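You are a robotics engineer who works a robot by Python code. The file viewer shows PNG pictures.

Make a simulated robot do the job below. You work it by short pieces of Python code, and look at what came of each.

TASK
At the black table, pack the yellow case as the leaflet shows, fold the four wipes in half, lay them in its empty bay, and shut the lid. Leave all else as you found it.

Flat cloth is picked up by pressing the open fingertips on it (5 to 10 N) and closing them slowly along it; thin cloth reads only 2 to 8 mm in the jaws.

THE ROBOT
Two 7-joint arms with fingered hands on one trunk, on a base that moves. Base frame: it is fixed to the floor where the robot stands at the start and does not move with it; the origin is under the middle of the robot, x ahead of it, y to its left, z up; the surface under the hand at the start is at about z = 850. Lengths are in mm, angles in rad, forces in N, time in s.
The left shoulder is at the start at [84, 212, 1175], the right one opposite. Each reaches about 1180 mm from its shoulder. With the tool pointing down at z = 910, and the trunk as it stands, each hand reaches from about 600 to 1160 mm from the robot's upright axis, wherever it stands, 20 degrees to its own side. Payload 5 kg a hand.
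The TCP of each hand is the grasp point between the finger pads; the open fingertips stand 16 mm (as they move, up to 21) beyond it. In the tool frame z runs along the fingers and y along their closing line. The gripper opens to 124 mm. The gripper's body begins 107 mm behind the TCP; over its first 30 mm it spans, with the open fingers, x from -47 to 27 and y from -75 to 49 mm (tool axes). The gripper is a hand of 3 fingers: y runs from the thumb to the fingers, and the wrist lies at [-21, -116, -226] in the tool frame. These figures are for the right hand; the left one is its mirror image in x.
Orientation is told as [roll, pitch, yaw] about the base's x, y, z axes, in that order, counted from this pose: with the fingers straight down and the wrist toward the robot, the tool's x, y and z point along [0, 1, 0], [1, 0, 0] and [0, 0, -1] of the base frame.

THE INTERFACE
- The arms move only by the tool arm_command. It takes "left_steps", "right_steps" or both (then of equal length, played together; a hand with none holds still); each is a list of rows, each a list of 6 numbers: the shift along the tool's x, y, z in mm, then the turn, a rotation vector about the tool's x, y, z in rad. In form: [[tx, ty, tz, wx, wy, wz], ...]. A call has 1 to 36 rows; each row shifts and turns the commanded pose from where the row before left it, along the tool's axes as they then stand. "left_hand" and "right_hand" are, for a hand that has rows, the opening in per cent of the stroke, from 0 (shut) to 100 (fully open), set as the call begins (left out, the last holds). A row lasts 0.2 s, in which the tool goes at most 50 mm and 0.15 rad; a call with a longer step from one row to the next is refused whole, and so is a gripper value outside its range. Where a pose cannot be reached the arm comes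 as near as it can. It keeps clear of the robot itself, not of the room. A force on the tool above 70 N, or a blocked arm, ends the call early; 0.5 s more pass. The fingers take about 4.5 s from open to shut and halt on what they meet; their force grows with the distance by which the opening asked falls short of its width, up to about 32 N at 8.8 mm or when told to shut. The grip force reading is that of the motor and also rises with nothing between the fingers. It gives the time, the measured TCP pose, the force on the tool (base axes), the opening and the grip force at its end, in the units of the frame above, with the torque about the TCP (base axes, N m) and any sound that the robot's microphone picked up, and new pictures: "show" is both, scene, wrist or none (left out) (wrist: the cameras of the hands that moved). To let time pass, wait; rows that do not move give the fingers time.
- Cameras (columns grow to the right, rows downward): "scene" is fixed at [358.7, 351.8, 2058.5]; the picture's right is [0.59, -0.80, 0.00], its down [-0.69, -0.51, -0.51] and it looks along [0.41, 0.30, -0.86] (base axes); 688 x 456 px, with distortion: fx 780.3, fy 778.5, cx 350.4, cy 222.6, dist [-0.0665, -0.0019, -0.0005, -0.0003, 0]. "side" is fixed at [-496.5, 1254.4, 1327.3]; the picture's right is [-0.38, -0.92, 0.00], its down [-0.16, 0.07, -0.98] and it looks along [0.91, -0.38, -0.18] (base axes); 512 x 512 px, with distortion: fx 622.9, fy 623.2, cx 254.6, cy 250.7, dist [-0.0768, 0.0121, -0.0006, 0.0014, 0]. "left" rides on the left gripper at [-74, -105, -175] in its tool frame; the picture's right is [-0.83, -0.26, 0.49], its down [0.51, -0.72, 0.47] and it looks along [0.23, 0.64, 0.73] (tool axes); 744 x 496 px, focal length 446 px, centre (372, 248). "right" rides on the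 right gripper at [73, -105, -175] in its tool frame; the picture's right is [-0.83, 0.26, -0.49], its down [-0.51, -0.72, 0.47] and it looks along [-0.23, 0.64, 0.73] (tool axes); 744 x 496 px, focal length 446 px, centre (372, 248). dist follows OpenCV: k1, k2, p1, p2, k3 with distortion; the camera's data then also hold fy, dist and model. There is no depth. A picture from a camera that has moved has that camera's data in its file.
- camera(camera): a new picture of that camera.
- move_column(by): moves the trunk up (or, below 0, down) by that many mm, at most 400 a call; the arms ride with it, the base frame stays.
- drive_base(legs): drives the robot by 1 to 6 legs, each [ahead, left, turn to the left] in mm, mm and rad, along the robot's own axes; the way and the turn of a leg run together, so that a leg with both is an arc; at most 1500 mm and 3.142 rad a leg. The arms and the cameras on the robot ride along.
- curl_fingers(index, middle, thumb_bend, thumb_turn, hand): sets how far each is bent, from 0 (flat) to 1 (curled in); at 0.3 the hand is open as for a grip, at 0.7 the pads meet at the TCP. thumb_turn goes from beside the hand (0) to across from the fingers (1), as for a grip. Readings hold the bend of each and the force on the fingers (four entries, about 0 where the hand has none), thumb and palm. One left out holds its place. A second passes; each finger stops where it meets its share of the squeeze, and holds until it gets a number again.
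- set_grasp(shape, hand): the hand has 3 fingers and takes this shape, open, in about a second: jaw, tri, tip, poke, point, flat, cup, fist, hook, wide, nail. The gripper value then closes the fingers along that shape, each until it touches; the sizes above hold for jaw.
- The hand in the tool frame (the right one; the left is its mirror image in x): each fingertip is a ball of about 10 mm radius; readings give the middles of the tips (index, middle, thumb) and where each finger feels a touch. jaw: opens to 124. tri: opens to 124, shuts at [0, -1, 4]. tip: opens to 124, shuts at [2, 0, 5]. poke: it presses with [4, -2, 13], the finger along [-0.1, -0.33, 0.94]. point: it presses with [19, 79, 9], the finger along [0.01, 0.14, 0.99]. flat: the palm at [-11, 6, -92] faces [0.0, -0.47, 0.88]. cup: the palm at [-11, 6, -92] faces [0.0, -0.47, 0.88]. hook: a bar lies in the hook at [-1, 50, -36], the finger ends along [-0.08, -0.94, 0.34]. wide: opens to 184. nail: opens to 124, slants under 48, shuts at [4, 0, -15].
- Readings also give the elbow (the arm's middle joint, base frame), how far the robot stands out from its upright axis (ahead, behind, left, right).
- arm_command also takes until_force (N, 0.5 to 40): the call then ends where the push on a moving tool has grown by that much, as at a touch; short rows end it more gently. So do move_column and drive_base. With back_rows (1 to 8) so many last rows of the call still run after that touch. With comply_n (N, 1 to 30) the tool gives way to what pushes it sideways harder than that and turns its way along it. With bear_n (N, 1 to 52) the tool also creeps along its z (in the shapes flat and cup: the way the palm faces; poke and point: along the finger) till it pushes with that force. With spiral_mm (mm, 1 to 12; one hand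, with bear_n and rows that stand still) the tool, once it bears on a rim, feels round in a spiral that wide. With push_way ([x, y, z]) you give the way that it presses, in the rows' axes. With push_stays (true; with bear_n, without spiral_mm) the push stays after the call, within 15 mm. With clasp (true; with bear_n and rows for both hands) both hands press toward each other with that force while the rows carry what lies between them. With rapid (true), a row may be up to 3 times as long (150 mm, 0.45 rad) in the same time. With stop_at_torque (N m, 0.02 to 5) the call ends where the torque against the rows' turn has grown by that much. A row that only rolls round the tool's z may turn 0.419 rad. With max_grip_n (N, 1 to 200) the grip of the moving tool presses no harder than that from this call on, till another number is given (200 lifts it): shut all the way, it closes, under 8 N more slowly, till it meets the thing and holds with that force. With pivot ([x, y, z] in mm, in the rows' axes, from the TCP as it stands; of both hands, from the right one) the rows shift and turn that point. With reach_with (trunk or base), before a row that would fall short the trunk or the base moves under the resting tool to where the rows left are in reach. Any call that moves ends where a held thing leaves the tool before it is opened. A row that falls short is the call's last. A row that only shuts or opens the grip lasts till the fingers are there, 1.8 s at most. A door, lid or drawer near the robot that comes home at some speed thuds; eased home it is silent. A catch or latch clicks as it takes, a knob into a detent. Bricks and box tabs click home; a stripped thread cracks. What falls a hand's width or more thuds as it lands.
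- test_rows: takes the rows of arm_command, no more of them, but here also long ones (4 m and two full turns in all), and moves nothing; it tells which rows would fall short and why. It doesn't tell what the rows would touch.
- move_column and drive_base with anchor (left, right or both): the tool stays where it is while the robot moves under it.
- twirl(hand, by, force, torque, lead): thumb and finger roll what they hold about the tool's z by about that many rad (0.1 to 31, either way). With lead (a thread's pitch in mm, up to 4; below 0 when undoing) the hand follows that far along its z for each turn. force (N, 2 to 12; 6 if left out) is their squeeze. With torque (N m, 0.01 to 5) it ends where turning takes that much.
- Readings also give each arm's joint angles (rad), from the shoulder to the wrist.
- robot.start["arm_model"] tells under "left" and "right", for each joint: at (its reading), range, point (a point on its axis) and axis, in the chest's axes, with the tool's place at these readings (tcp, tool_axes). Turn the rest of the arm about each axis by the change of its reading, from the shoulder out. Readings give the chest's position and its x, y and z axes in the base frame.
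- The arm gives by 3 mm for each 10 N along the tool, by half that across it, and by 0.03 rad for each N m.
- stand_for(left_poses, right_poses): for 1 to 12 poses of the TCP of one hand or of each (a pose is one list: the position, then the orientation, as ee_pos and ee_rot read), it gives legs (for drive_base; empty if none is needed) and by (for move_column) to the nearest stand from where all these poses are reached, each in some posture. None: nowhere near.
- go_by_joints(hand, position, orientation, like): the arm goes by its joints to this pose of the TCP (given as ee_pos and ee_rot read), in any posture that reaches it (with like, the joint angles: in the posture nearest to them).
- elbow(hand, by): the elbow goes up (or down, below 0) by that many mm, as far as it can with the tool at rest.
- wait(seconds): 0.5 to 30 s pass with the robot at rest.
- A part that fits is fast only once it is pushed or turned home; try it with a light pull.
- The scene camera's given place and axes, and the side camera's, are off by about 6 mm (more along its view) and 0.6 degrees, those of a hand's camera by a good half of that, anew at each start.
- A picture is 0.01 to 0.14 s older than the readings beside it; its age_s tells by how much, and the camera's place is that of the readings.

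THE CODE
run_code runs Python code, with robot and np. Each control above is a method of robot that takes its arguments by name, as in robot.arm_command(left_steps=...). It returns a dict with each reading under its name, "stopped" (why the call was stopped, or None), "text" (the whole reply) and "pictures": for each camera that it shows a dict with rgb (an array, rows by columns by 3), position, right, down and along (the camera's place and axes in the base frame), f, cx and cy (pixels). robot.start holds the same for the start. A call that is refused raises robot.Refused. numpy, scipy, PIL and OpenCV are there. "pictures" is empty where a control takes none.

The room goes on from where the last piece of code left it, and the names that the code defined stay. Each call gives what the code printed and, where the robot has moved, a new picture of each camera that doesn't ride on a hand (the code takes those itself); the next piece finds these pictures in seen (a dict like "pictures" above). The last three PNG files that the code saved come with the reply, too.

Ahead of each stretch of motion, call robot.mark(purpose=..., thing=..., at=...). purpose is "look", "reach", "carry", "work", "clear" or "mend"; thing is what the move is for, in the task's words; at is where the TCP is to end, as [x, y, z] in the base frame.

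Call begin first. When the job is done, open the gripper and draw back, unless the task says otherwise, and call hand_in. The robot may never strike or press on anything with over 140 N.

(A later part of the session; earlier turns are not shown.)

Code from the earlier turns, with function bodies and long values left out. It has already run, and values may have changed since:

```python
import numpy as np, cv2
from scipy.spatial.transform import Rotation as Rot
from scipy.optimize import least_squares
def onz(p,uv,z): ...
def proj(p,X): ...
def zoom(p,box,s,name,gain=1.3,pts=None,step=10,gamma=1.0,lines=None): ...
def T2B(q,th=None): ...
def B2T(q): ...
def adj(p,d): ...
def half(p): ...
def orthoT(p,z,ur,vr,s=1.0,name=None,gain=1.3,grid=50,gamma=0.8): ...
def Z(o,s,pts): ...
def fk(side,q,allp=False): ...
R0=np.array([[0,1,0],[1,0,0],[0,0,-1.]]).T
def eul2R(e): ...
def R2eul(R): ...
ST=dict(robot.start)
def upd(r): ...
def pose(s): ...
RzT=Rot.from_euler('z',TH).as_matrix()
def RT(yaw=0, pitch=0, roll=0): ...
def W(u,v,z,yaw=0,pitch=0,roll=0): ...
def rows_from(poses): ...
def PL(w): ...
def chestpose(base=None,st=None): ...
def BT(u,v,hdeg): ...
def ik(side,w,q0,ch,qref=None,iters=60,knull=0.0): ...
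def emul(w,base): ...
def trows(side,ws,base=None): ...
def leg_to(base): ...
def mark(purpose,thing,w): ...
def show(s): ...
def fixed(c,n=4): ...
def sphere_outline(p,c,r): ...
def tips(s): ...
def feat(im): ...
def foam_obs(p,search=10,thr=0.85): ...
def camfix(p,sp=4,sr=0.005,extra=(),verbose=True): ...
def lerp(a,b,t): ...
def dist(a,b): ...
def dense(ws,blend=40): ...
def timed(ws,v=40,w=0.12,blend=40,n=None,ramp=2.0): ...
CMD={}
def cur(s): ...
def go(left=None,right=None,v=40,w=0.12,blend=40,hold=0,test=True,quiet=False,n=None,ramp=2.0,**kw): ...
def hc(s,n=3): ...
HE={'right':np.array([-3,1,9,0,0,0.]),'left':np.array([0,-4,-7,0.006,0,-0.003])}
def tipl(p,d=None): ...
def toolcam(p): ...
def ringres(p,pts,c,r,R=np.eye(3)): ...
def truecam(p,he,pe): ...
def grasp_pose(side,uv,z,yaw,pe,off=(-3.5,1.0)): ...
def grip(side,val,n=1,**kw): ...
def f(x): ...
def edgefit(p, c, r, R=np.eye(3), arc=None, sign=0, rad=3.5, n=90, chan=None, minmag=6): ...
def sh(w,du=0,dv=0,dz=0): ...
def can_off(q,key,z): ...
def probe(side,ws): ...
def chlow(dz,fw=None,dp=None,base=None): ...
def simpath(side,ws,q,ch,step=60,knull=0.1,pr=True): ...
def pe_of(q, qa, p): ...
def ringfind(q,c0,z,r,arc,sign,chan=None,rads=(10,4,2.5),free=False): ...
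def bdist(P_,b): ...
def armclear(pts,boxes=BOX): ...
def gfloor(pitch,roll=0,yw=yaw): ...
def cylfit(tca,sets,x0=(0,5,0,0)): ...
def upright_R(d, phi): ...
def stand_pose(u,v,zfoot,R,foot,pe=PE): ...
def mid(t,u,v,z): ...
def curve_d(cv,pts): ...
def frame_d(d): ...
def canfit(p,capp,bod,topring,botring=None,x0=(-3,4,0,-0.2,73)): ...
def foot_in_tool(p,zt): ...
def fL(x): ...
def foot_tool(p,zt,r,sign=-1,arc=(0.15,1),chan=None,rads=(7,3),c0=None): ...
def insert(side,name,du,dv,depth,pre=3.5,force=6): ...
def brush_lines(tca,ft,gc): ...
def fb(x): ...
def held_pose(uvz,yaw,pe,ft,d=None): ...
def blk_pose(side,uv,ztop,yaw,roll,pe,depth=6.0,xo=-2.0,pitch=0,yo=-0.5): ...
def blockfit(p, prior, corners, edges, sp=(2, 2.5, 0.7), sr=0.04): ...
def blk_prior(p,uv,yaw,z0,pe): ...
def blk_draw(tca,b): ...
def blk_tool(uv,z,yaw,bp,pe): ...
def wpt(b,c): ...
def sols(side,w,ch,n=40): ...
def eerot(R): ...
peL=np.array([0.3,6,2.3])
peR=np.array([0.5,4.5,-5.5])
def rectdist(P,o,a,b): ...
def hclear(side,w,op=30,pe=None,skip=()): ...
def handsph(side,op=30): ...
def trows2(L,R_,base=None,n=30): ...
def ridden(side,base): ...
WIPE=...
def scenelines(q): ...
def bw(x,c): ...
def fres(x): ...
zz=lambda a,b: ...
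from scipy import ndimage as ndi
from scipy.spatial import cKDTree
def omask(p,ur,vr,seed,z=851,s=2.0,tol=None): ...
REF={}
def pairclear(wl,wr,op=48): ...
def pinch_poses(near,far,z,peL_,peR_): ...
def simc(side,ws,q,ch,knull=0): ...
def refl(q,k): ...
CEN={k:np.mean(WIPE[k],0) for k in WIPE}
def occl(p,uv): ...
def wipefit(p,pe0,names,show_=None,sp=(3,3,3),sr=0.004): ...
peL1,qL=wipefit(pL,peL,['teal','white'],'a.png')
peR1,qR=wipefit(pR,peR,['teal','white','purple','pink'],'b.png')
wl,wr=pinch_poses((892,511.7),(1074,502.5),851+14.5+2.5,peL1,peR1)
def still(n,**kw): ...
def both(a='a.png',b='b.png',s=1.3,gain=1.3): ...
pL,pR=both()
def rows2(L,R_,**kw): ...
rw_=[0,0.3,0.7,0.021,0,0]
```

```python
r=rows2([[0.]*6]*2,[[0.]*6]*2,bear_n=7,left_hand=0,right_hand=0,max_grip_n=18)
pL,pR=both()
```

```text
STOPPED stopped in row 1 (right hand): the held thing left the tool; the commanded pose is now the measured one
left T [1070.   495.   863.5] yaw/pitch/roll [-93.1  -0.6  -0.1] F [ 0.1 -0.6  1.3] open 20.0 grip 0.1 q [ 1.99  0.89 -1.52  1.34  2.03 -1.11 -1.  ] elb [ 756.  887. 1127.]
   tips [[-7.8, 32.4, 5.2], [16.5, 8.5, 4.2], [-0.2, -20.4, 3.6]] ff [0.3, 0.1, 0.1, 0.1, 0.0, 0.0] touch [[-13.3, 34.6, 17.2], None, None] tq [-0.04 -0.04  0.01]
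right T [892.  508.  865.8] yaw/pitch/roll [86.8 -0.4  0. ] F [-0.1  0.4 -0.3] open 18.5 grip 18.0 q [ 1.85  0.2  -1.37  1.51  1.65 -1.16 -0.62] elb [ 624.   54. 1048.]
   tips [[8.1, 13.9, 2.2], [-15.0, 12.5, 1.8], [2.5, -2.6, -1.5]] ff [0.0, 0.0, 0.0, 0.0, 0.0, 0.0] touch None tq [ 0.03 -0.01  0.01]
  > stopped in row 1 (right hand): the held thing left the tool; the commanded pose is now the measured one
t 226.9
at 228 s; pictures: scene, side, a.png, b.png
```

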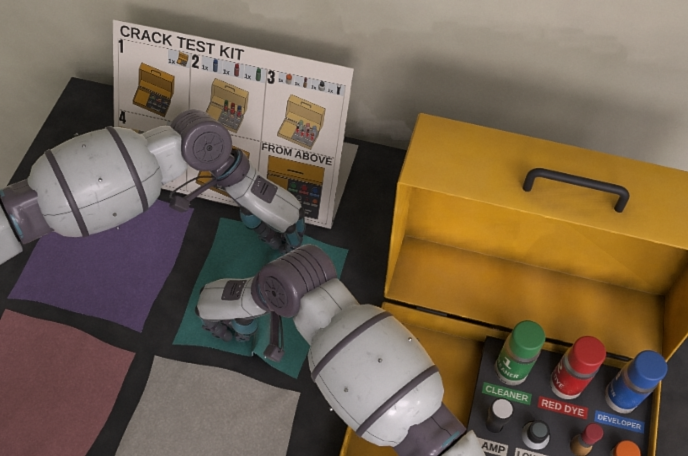

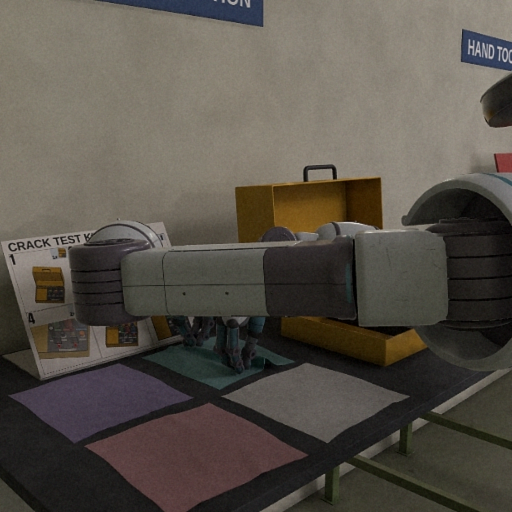

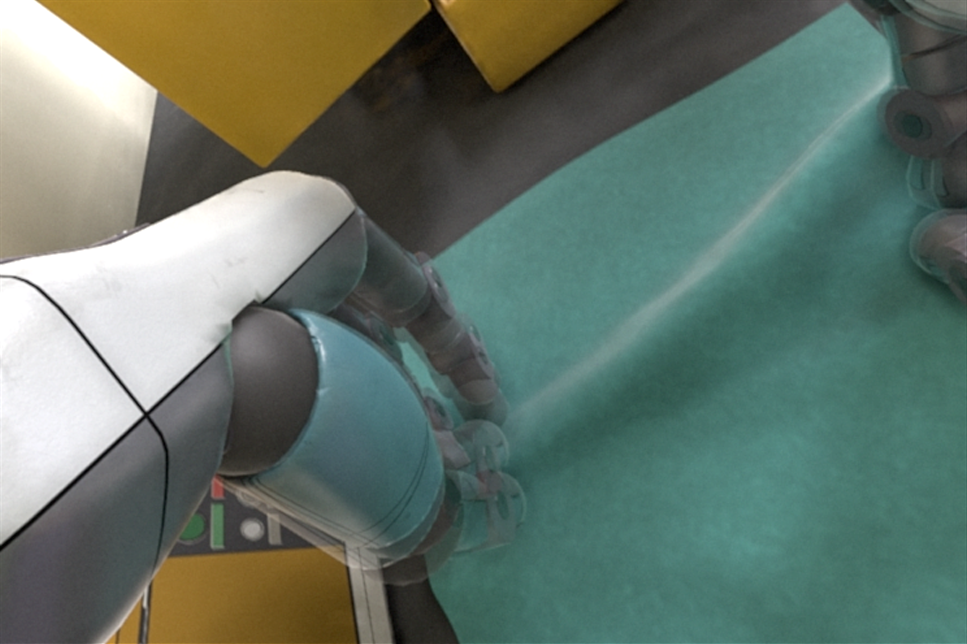

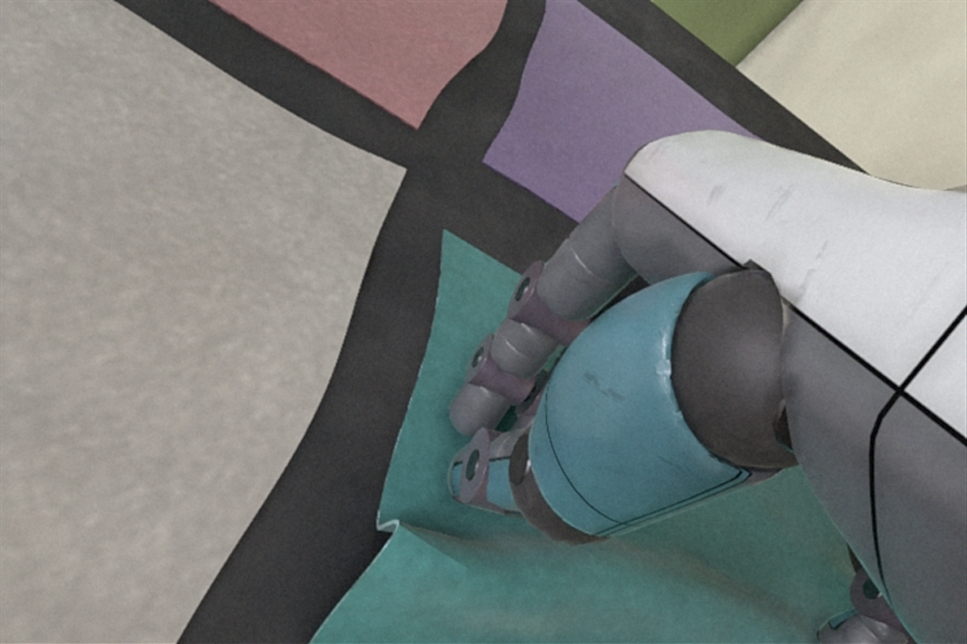

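```python
r=upd(robot.wait(seconds=0.5))
for s_ in('left','right'):
    show(s_); print('   tips',ST[s_+'_fingertips'],'ff',ST[s_+'_finger forces'],'touch',r.get(s_+'_touch'),ST[s_+'_bend'])
pL,pR=both(s=1.5)
sc=fixed('scene'); zoom(sc,(150,190,370,400),4.5,'c.png',gain=1.5,gamma=0.8,pts=proj(sc,T2B(np.c_[REF['teal'][::15],np.full(len(REF['teal'][::15]),851)])))
```

```text
left T [1070.2  495.9  863. ] yaw/pitch/roll [-93.   -0.7   0. ] F [0.4 0.2 0. ] open 7.0 grip 17.8 q [ 1.99  0.89 -1.52  1.34  2.03 -1.1  -1.  ] elb [ 756.  887. 1127.]
   tips [[-8.4, 17.0, 0.9], [15.6, -2.7, 2.1], [-2.6, 0.6, -2.0]] ff [0.0, 0.0, 0.0, 0.0, 0.1, 0.0] touch None [0.68, 0.73, 0.73, 1.0]
right T [891.9 509.  868.3] yaw/pitch/roll [86.9 -0.3 -0.1] F [-1.9  1.2  4.7] open 0.0 grip 18.3 q [ 1.85  0.2  -1.37  1.51  1.65 -1.16 -0.61] elb [ 625.   55. 1049.]
   tips [[7.9, 8.1, 5.7], [-17.3, 2.7, 4.5], [-1.1, -3.1, 4.3]] ff [0.1, 0.0, 0.0, 0.0, 0.0, 0.0] touch None [0.7, 0.71, 0.7, 1.0]
at 234 s; pictures: scene, side, a.png, b.png, c.png
```

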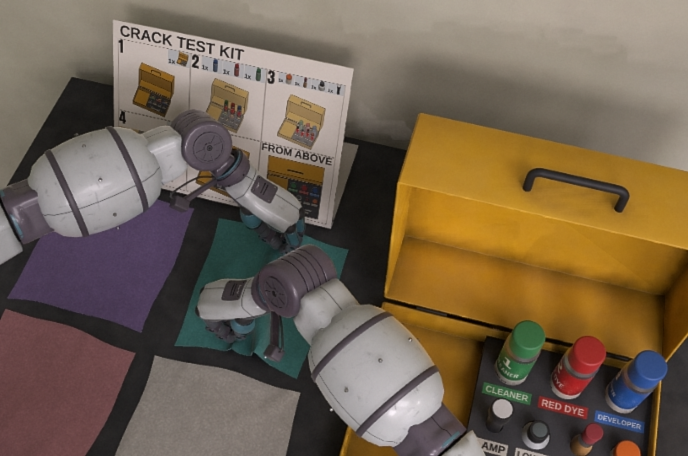

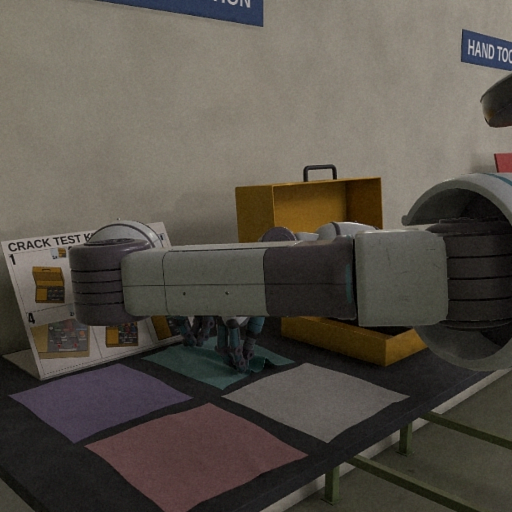

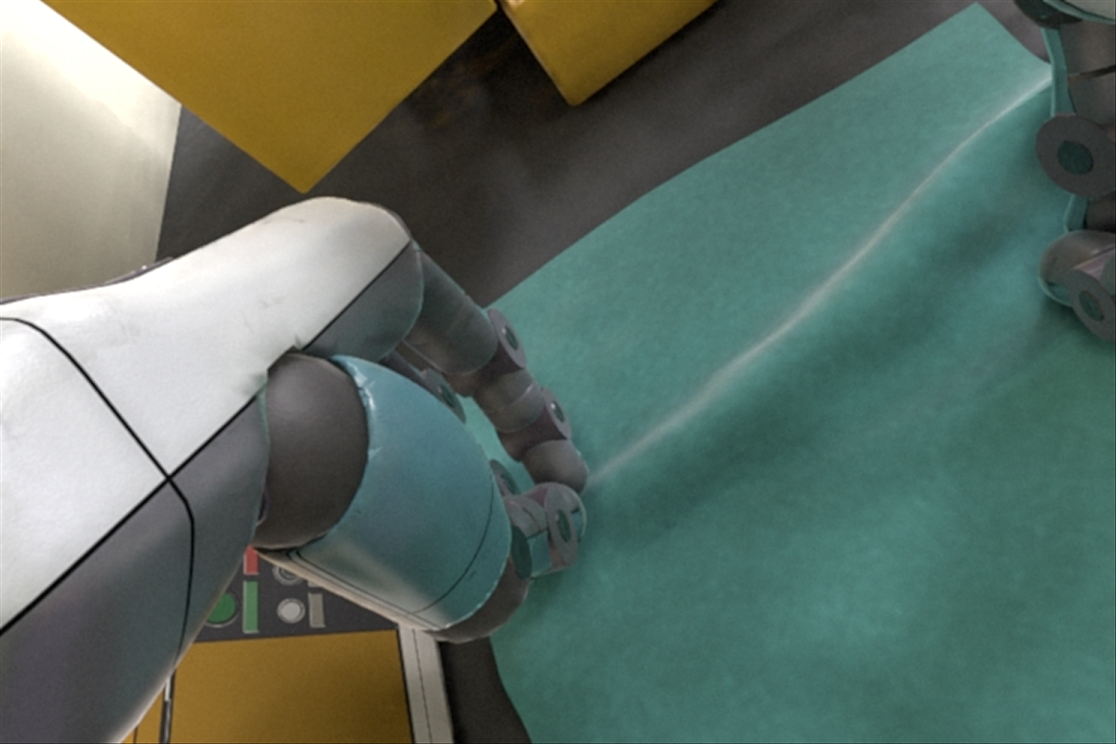

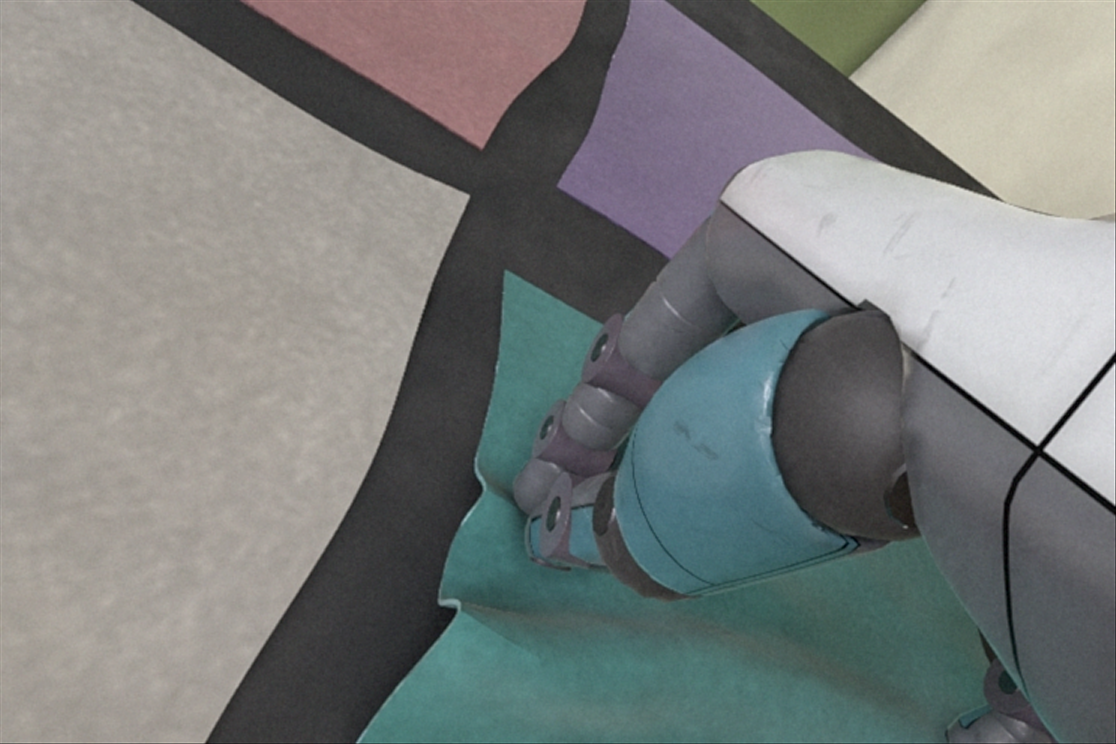

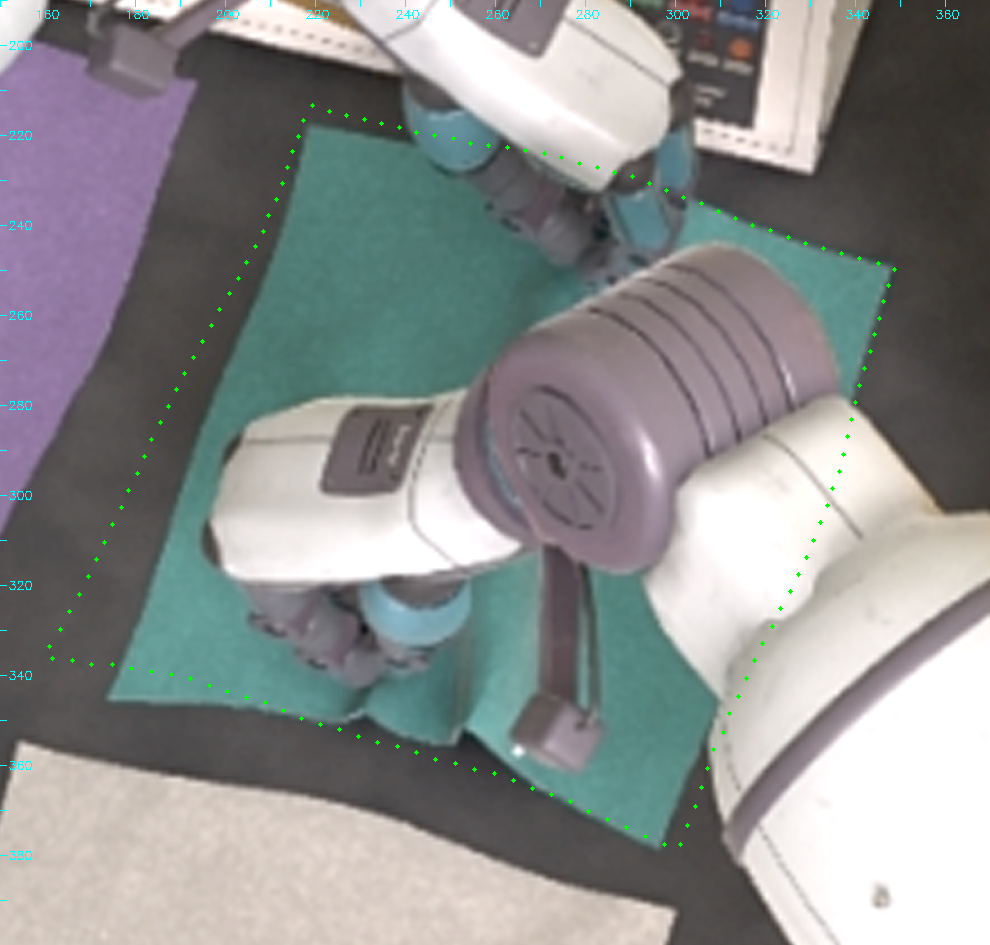

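```python
def one(side,rows,quiet=False,**kw):
    r=upd(robot.arm_command(**{side+'_steps':rows},**kw)); CMD.pop(side,None)
    if r['stopped']: print('STOPPED',r['stopped'])
    bal(side,r); return r
def bal(s_,r):
    t,R=pose(s_); F=R.T@np.array(ST[s_+'_ft_force']); tq=R.T@np.array(ST[s_+'_wrist_torque'])
    e=Rot.from_matrix(RzT.T@R@R0.T).as_euler('ZXY',degrees=True)
    yc=(tq[0]*1000+15*F[1])/F[2] if F[2]<-1 else np.nan; xc=(-tq[1]*1000+15*F[0])/F[2] if F[2]<-1 else np.nan
    print(s_[0],'t',r['time_s'],B2T(t).round(1),'pit %.1f'%-e[2],'Ft',F.round(1),'cop x %.0f y %.0f'%(xc,yc),'op',ST[s_+'_opening'],'g',ST[s_+'_gripper_force'],'tips',ST[s_+'_fingertips'],'ff',ST[s_+'_finger forces'][:2]+ST[s_+'_finger forces'][4:5],'tch',r.get(s_+'_touch'))
mark('mend','teal wipe',pose('right'))
Z6=[0.]*6
for val in (14,27,40):
    r=one('right',[Z6]*2,bear_n=5,right_hand=val)
pR=hc('right',2); zoom(pR,(0,0,744,496),1.5,'b.png',gain=1.3,gamma=0.85,step=0)
sc=fixed('scene'); _=zoom(sc,(150,190,370,400),4.5,'c.png',gain=1.5,gamma=0.8,pts=proj(sc,T2B(np.c_[REF['teal'][::15],np.full(len(REF['teal'][::15]),851)])))
```

```text
r t 236.4 [891.8 508.9 866.9] pit -0.3 Ft [ 0.1  1.8 -1.8] cop x -8 y -29 op 21.8 g 18.2 tips [[8.3, 18.2, 3.8], [-15.5, 16.8, 3.7], [1.3, -13.8, 0.8]] ff [0.1, 0.0, 0.0] tch None
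STOPPED stopped in row 1 (left hand): the held thing left the tool; the commanded pose is now the measured one
r t 237.5 [891.4 507.8 868.4] pit -0.4 Ft [-0.  -1.3 -1.2] cop x 11 y 90 op 38.1 g 0.1 tips [[7.5, 31.7, 4.5], [-15.7, 26.9, 5.6], [-0.2, -32.4, 3.3]] ff [0.0, 0.0, 0.0] tch None
r t 239.5 [892.2 508.7 868.1] pit -0.1 Ft [-1.1  0.7 -2.7] cop x 0 y 37 op 49.6 g 0.1 tips [[7.7, 34.1, 4.7], [-16.4, 35.2, 5.0], [-0.5, -35.9, 4.1]] ff [0.1, 0.1, 0.1] tch None
at 240 s; pictures: scene, side, b.png, c.png
```

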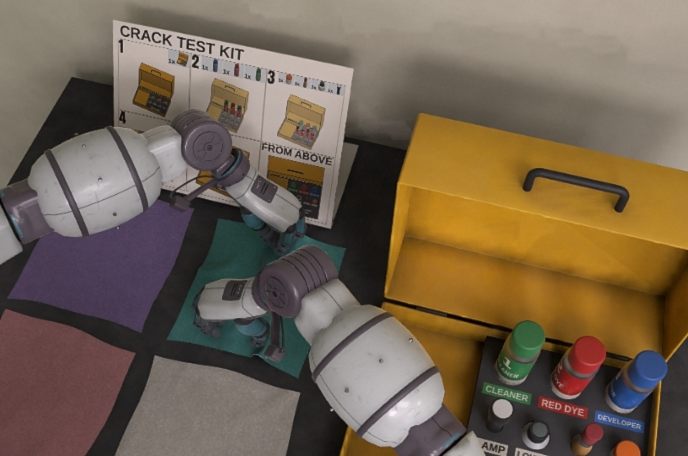

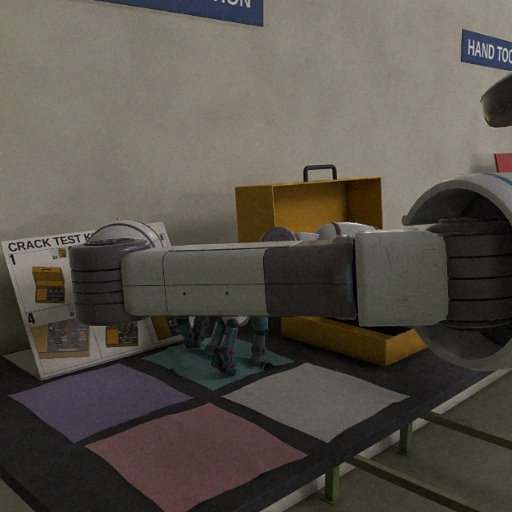

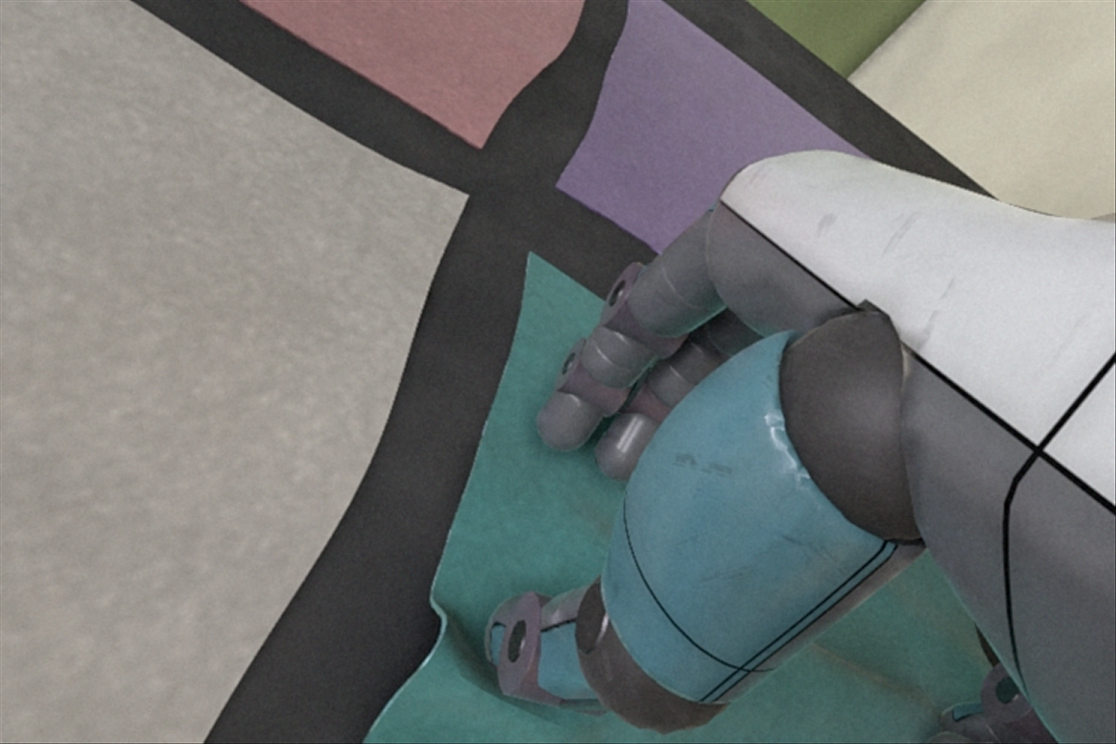

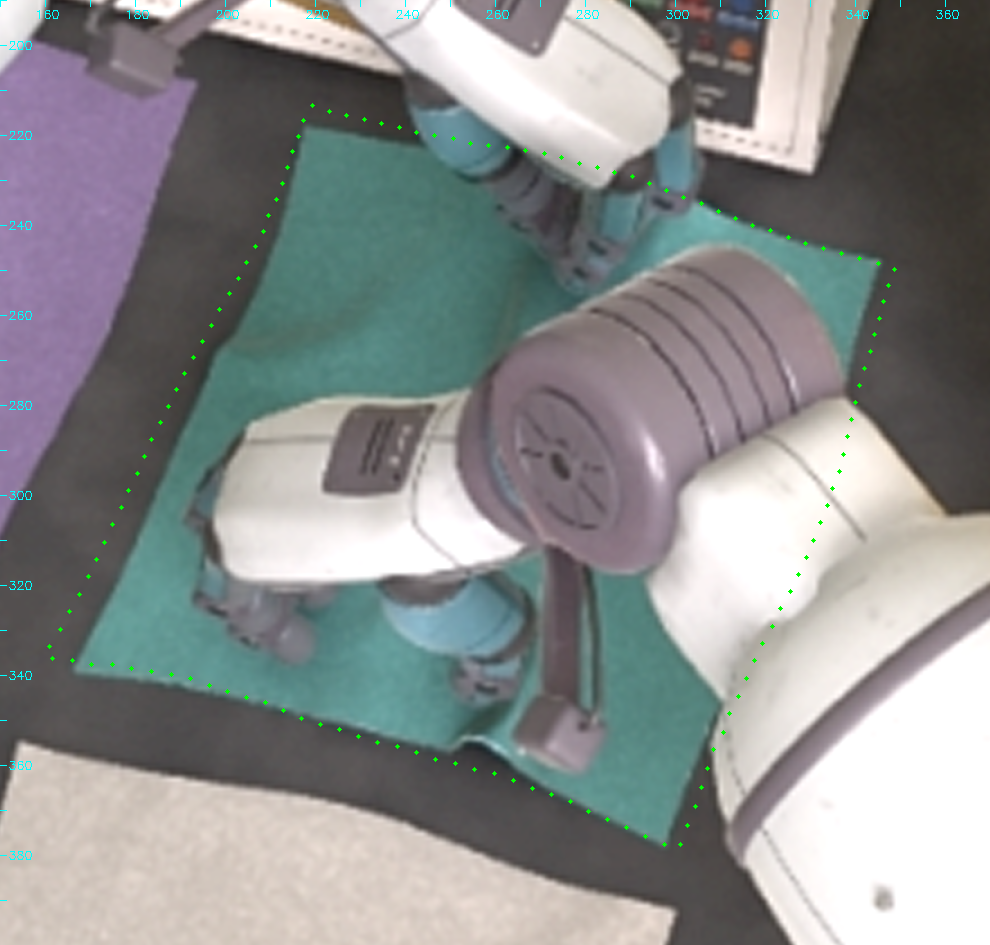

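```python
r=upd(robot.wait(seconds=0.5))
for s_ in('left','right'): bal(s_,r); print(ST[s_+'_bend'])
pL,pR=both(s=1.5)
sc=fixed('scene'); _=orthoT(sc,851,(820,1140),(350,670),3,'c.png',grid=25)
```

```text
l t 240.0 [1070.2  495.9  863.9] pit -0.6 Ft [ 1.5  1.3 -2.6] cop x -18 y -15 op 0.0 g 17.9 tips [[-9.5, 7.4, 6.1], [15.0, 2.5, 5.3], [0.0, -3.1, 3.0]] ff [0.1, 0.0, 0.1] tch None
[0.69, 0.71, 0.7, 1.0]
r t 240.0 [892.2 508.6 867.8] pit -0.3 Ft [-0.1  1.1 -3.6] cop x -6 y -4 op 50.7 g 0.0 tips [[8.7, 33.7, 5.3], [-16.4, 35.2, 5.0], [-0.5, -35.9, 4.1]] ff [0.0, 0.0, 0.0] tch None
[0.54, 0.54, 0.54, 1.0]
at 240 s; pictures: scene, side, a.png, b.png, c.png
```

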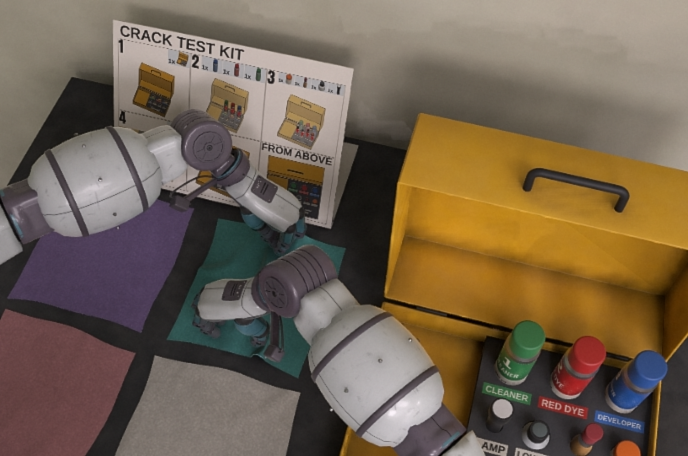

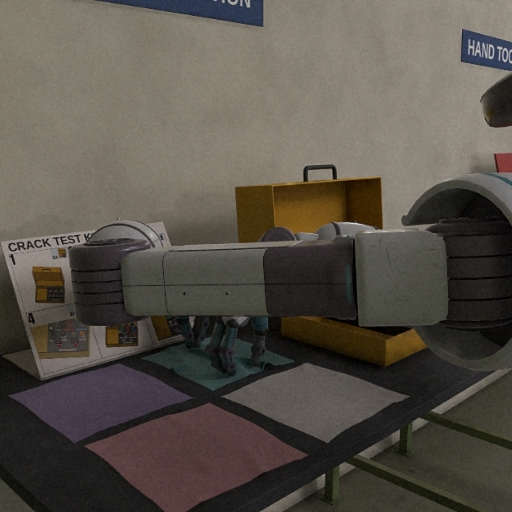

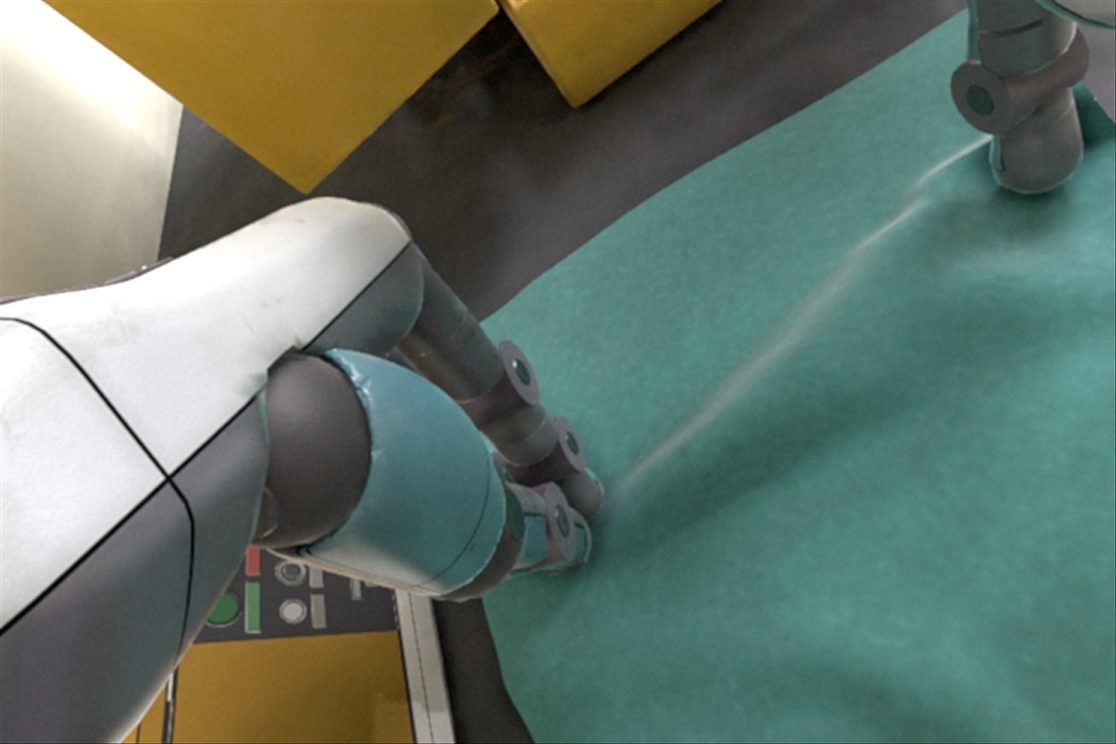

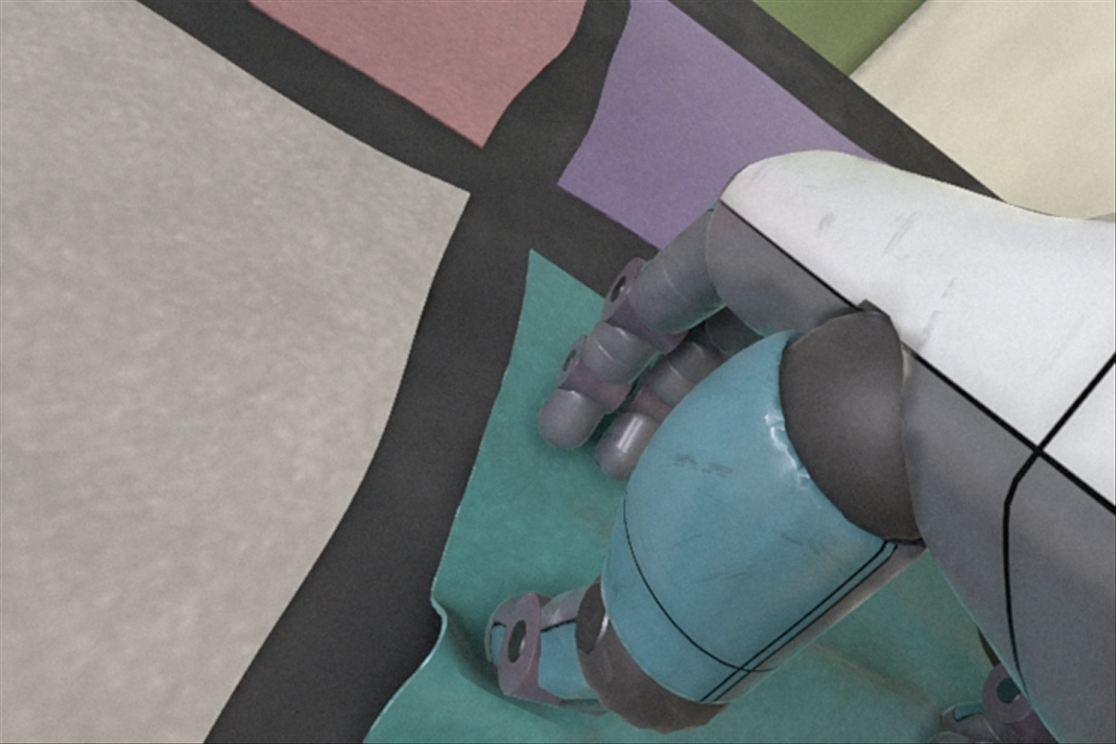

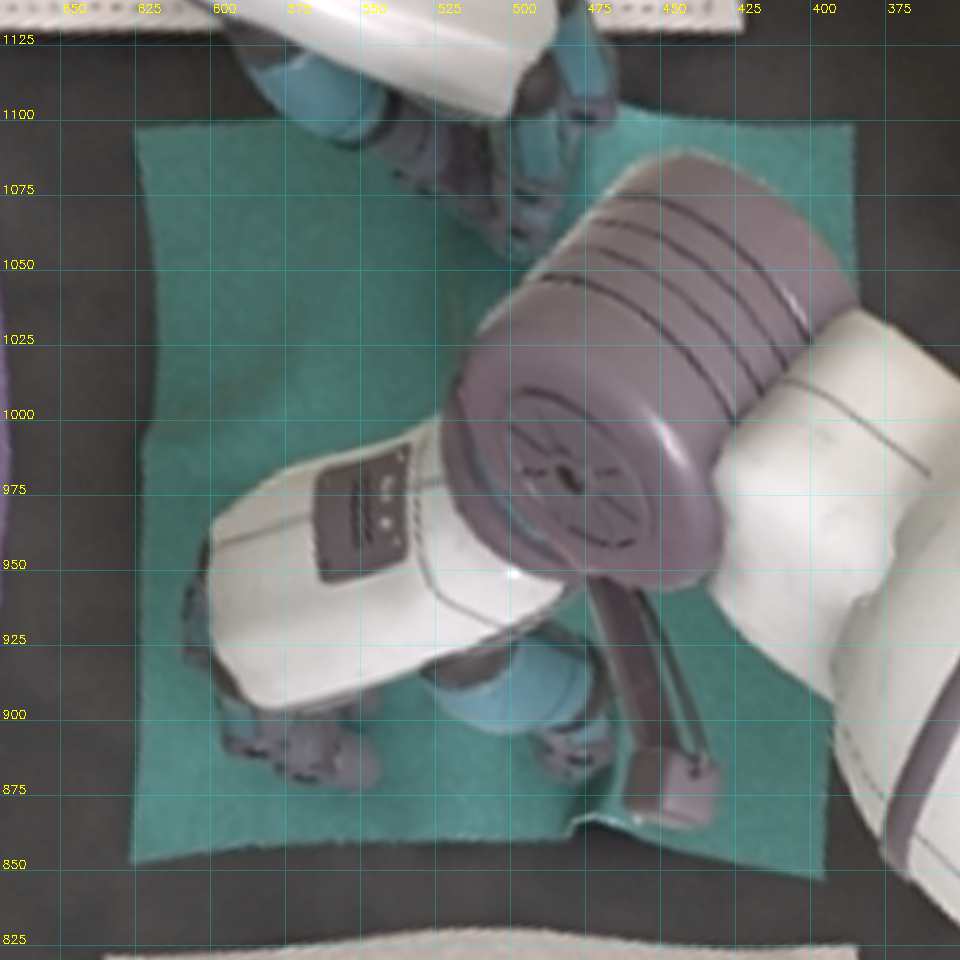

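```python
mark('mend','teal wipe',sh(pose('right'),0,18,0))
c0=pose('left')
r=go(left=[sh(c0,0,0,7)],v=6,quiet=True); r=go(left=[sh(c0,0,0,7)],n=1,left_hand=45,quiet=True,test=False) if False else upd(robot.arm_command(left_steps=[Z6],left_hand=45)); bal('left',r)
r=one('right',[[0,3,0,0,0,0]]*6+[Z6],bear_n=4)
pL,pR=both(s=1.3)
sc=fixed('scene'); _=orthoT(sc,851,(820,1140),(350,670),3,'c.png',grid=25)
```

```text
> right_touch: [[12.5, 36.6, 17.3], -, -]
  > left joints allow a turn about the tool's z of: [2.094, -1.222]
l t 242.7 [1070.2  495.8  870.1] pit -0.7 Ft [0.  0.  0.3] cop x nan y nan op 54.8 g 0.1 tips [[-8.5, 36.6, 5.2], [14.5, 38.3, 4.1], [0.2, -38.9, 3.6]] ff [0.0, 0.0, 0.1] tch None
r t 244.3 [892.7 525.6 868. ] pit -0.3 Ft [ 0.4 -2.8 -3.4] cop x -16 y 27 op 48.8 g 0.1 tips [[10.0, 34.4, 4.2], [-15.3, 34.7, 5.2], [-0.3, -35.6, 4.1]] ff [0.1, 0.0, 0.1] tch None
at 244 s; pictures: scene, side, a.png, b.png, c.png
```

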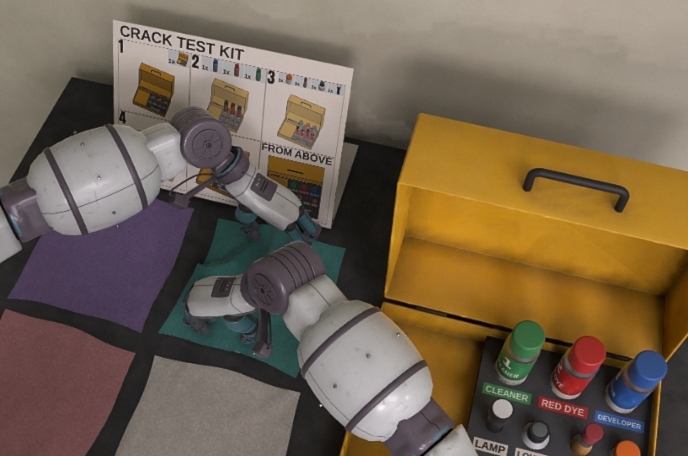

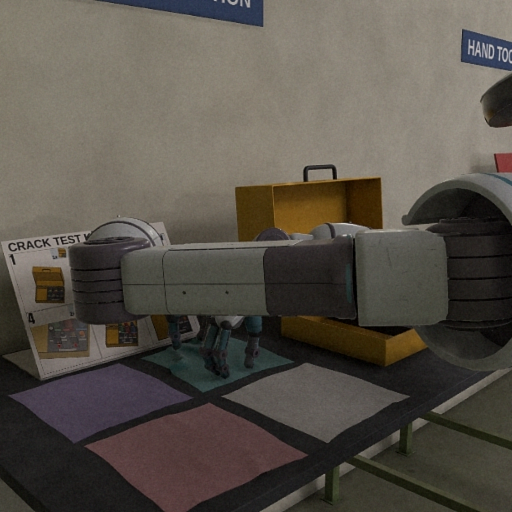

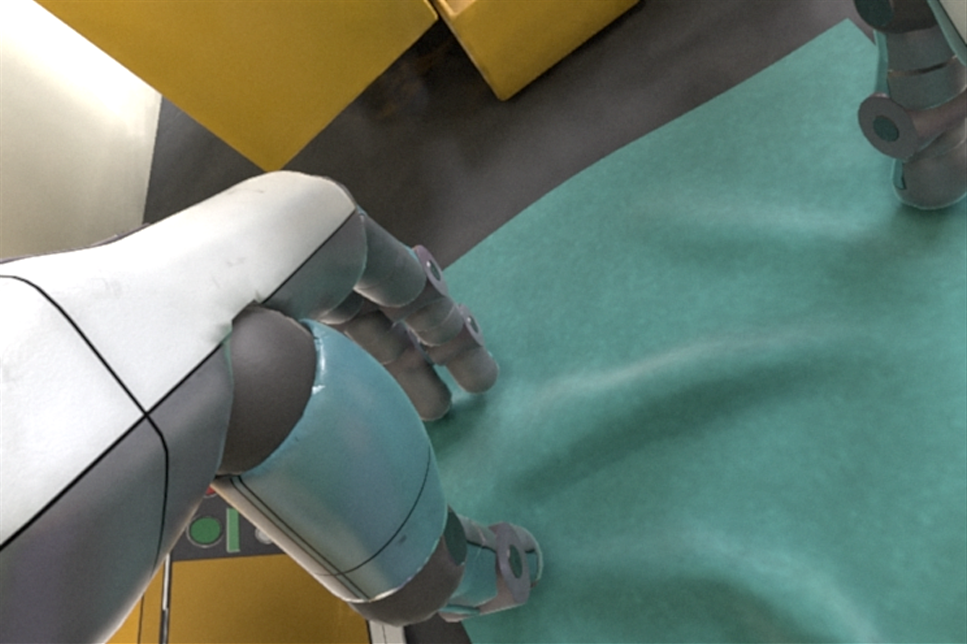

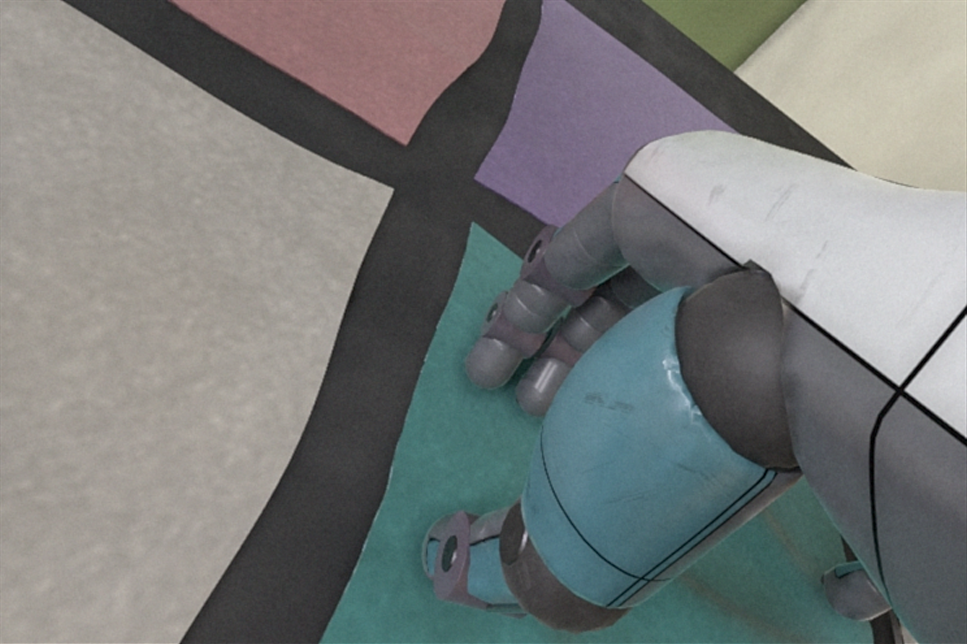

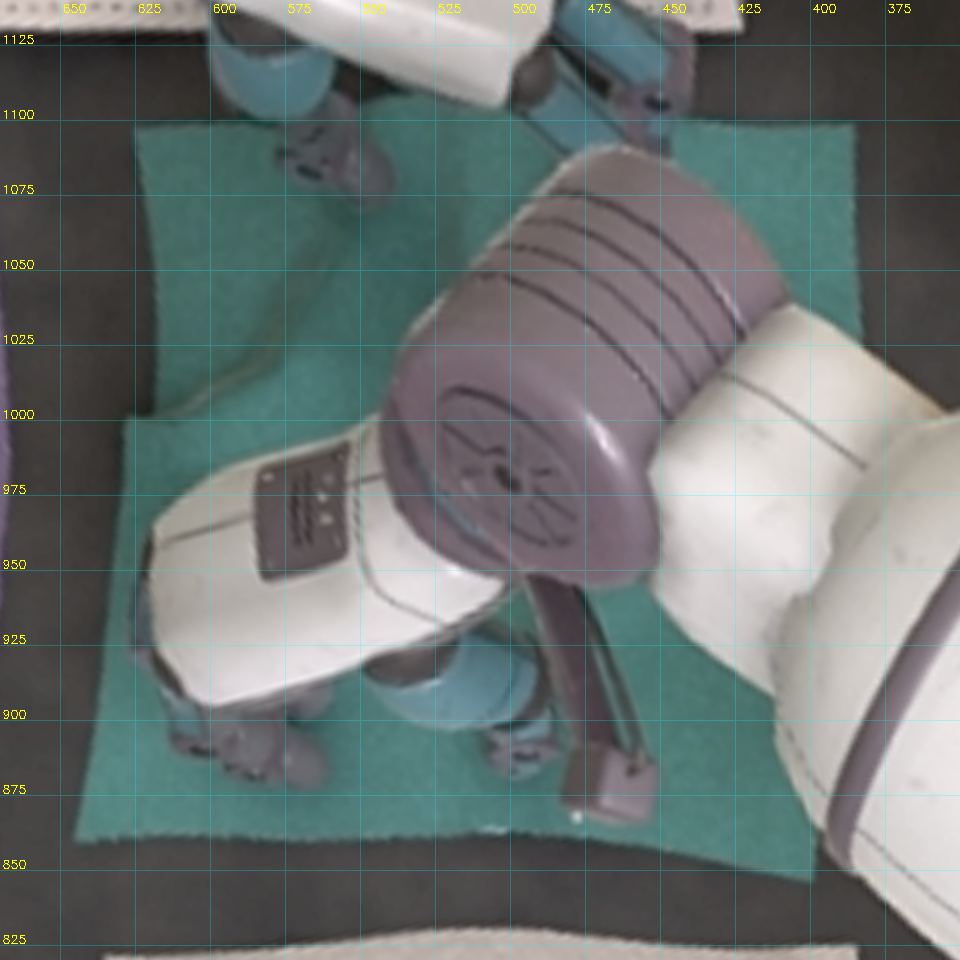

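```python
def cop(s_):
    t,R=pose(s_); F=R.T@np.array(ST[s_+'_ft_force']); tq=R.T@np.array(ST[s_+'_wrist_torque'])
    return (tq[0]*1000+15*F[1])/F[2] if F[2]<-1.5 else 0.
def step2(vals,n=3,bear=6,gain=0.35,sides=('left','right'),**kw):
    a={}
    for s_ in sides:
        half=ST[s_+'_opening']/2+12; d=np.radians(gain)*np.clip(cop(s_)/half,-1.2,1.2)
        a[s_+'_steps']=[[0,0,0,-float(d),0,0]]+[Z6]*(n-1)
        if vals is not None: a[s_+'_hand']=vals
    r=upd(robot.arm_command(**a,bear_n=bear,**kw)); CMD.clear()
    if r['stopped']: print('STOPPED',r['stopped'])
    for s_ in sides: bal(s_,r)
    return r
cR=pose('right'); cL=pose('left')
tR=W(891.5,518.5-6.3,870,86.5,-0.2,0); tL=W(1068,503-5.6,865.5,-93.5,0.1,0)
mark('reach','teal wipe',tL)
r=go(left=[sh(cL,-1,1,0),sh(cL,-2,1.5,-1),tL],right=[sh(cR,0,-1,6),sh(tR,0,1,5),tR],v=7,blend=3,right_hand=45,quiet=True)
mark('work','teal wipe',tL)
r=step2(None,4); r=step2(None,2)
for val in (39,33): r=step2(val,3)
pL,pR=both(s=1.3)
```

```text
> left joints allow a turn about the tool's z of: [2.094, -1.222]
  > right joints allow a turn about the tool's z of: [3.316, -1.92]
l t 247.2 [1068.   497.3  863. ] pit -0.0 Ft [ 1.1 -0.6 -5.9] cop x -5 y 10 op 55.5 g 0.0 tips [[-7.9, 37.2, 4.9], [14.8, 36.6, 5.7], [0.2, -38.9, 3.6]] ff [0.1, 0.0, 0.7] tch [None, None, [-5.1, -43.8, 15.5]]
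r t 247.2 [891.8 513.4 867.7] pit -0.1 Ft [-0.6  0.1 -7.4] cop x -12 y 5 op 56.2 g 0.0 tips [[8.7, 37.3, 5.2], [-16.4, 36.8, 5.5], [0.5, -38.4, 4.5]] ff [0.0, 0.0, 1.7] tch [None, None, [5.6, -44.0, 16.7]]
l t 248.1 [1068.1  497.1  863. ] pit 0.2 Ft [ 1.2 -0.7 -7. ] cop x 5 y -7 op 55.9 g 0.0 tips [[-8.8, 38.5, 5.3], [15.5, 36.7, 5.5], [0.2, -38.9, 3.6]] ff [0.0, 0.0, 1.4] tch [None, None, [-4.9, -44.2, 15.6]]
r t 248.1 [891.8 513.5 868.2] pit -0.0 Ft [-1.6 -0.1 -5.9] cop x 1 y 33 op 54.4 g 0.1 tips [[8.6, 37.0, 6.6], [-16.4, 36.8, 5.5], [0.5, -38.4, 4.5]] ff [0.2, 0.0, 0.0] tch None
STOPPED stopped in row 3 (left hand): the held thing left the tool; the commanded pose is now the measured one
l t 249.5 [1067.1  494.4  863.1] pit 0.4 Ft [-0.2  2.2 -3.9] cop x -2 y -34 op 48.1 g 0.0 tips [[-7.8, 38.4, 4.6], [15.9, 33.3, 5.0], [0.6, -33.2, 2.7]] ff [0.1, 0.0, 0.8] tch [None, None, [-5.5, -38.3, 15.3]]
r t 249.5 [891.  513.3 867.5] pit 0.2 Ft [ 0.2  1.4 -1.9] cop x -28 y -14 op 32.6 g 5.6 tips [[8.0, 21.6, 3.7], [-16.2, 26.0, 4.7], [-0.1, -22.6, 2.1]] ff [0.0, 0.0, 0.1] tch None
l t 250.9 [1067.2  494.7  861.6] pit 0.2 Ft [ 0.1  1.3 -3.6] cop x 4 y 8 op 29.2 g 3.7 tips [[-9.5, 20.6, 3.8], [15.8, 23.4, 4.8], [-1.3, -15.9, 0.8]] ff [0.0, 0.0, 0.0] tch None
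r t 250.9 [891.4 513.7 867.9] pit 0.1 Ft [ 0.1  0.1 -5.4] cop x -7 y -16 op 41.4 g 0.0 tips [[9.2, 30.7, 4.2], [-15.7, 30.5, 5.3], [-0.1, -32.3, 3.3]] ff [0.1, 0.0, 3.0] tch [None, None, [5.3, -36.9, 15.9]]
at 251 s; pictures: scene, side, a.png, b.png
```

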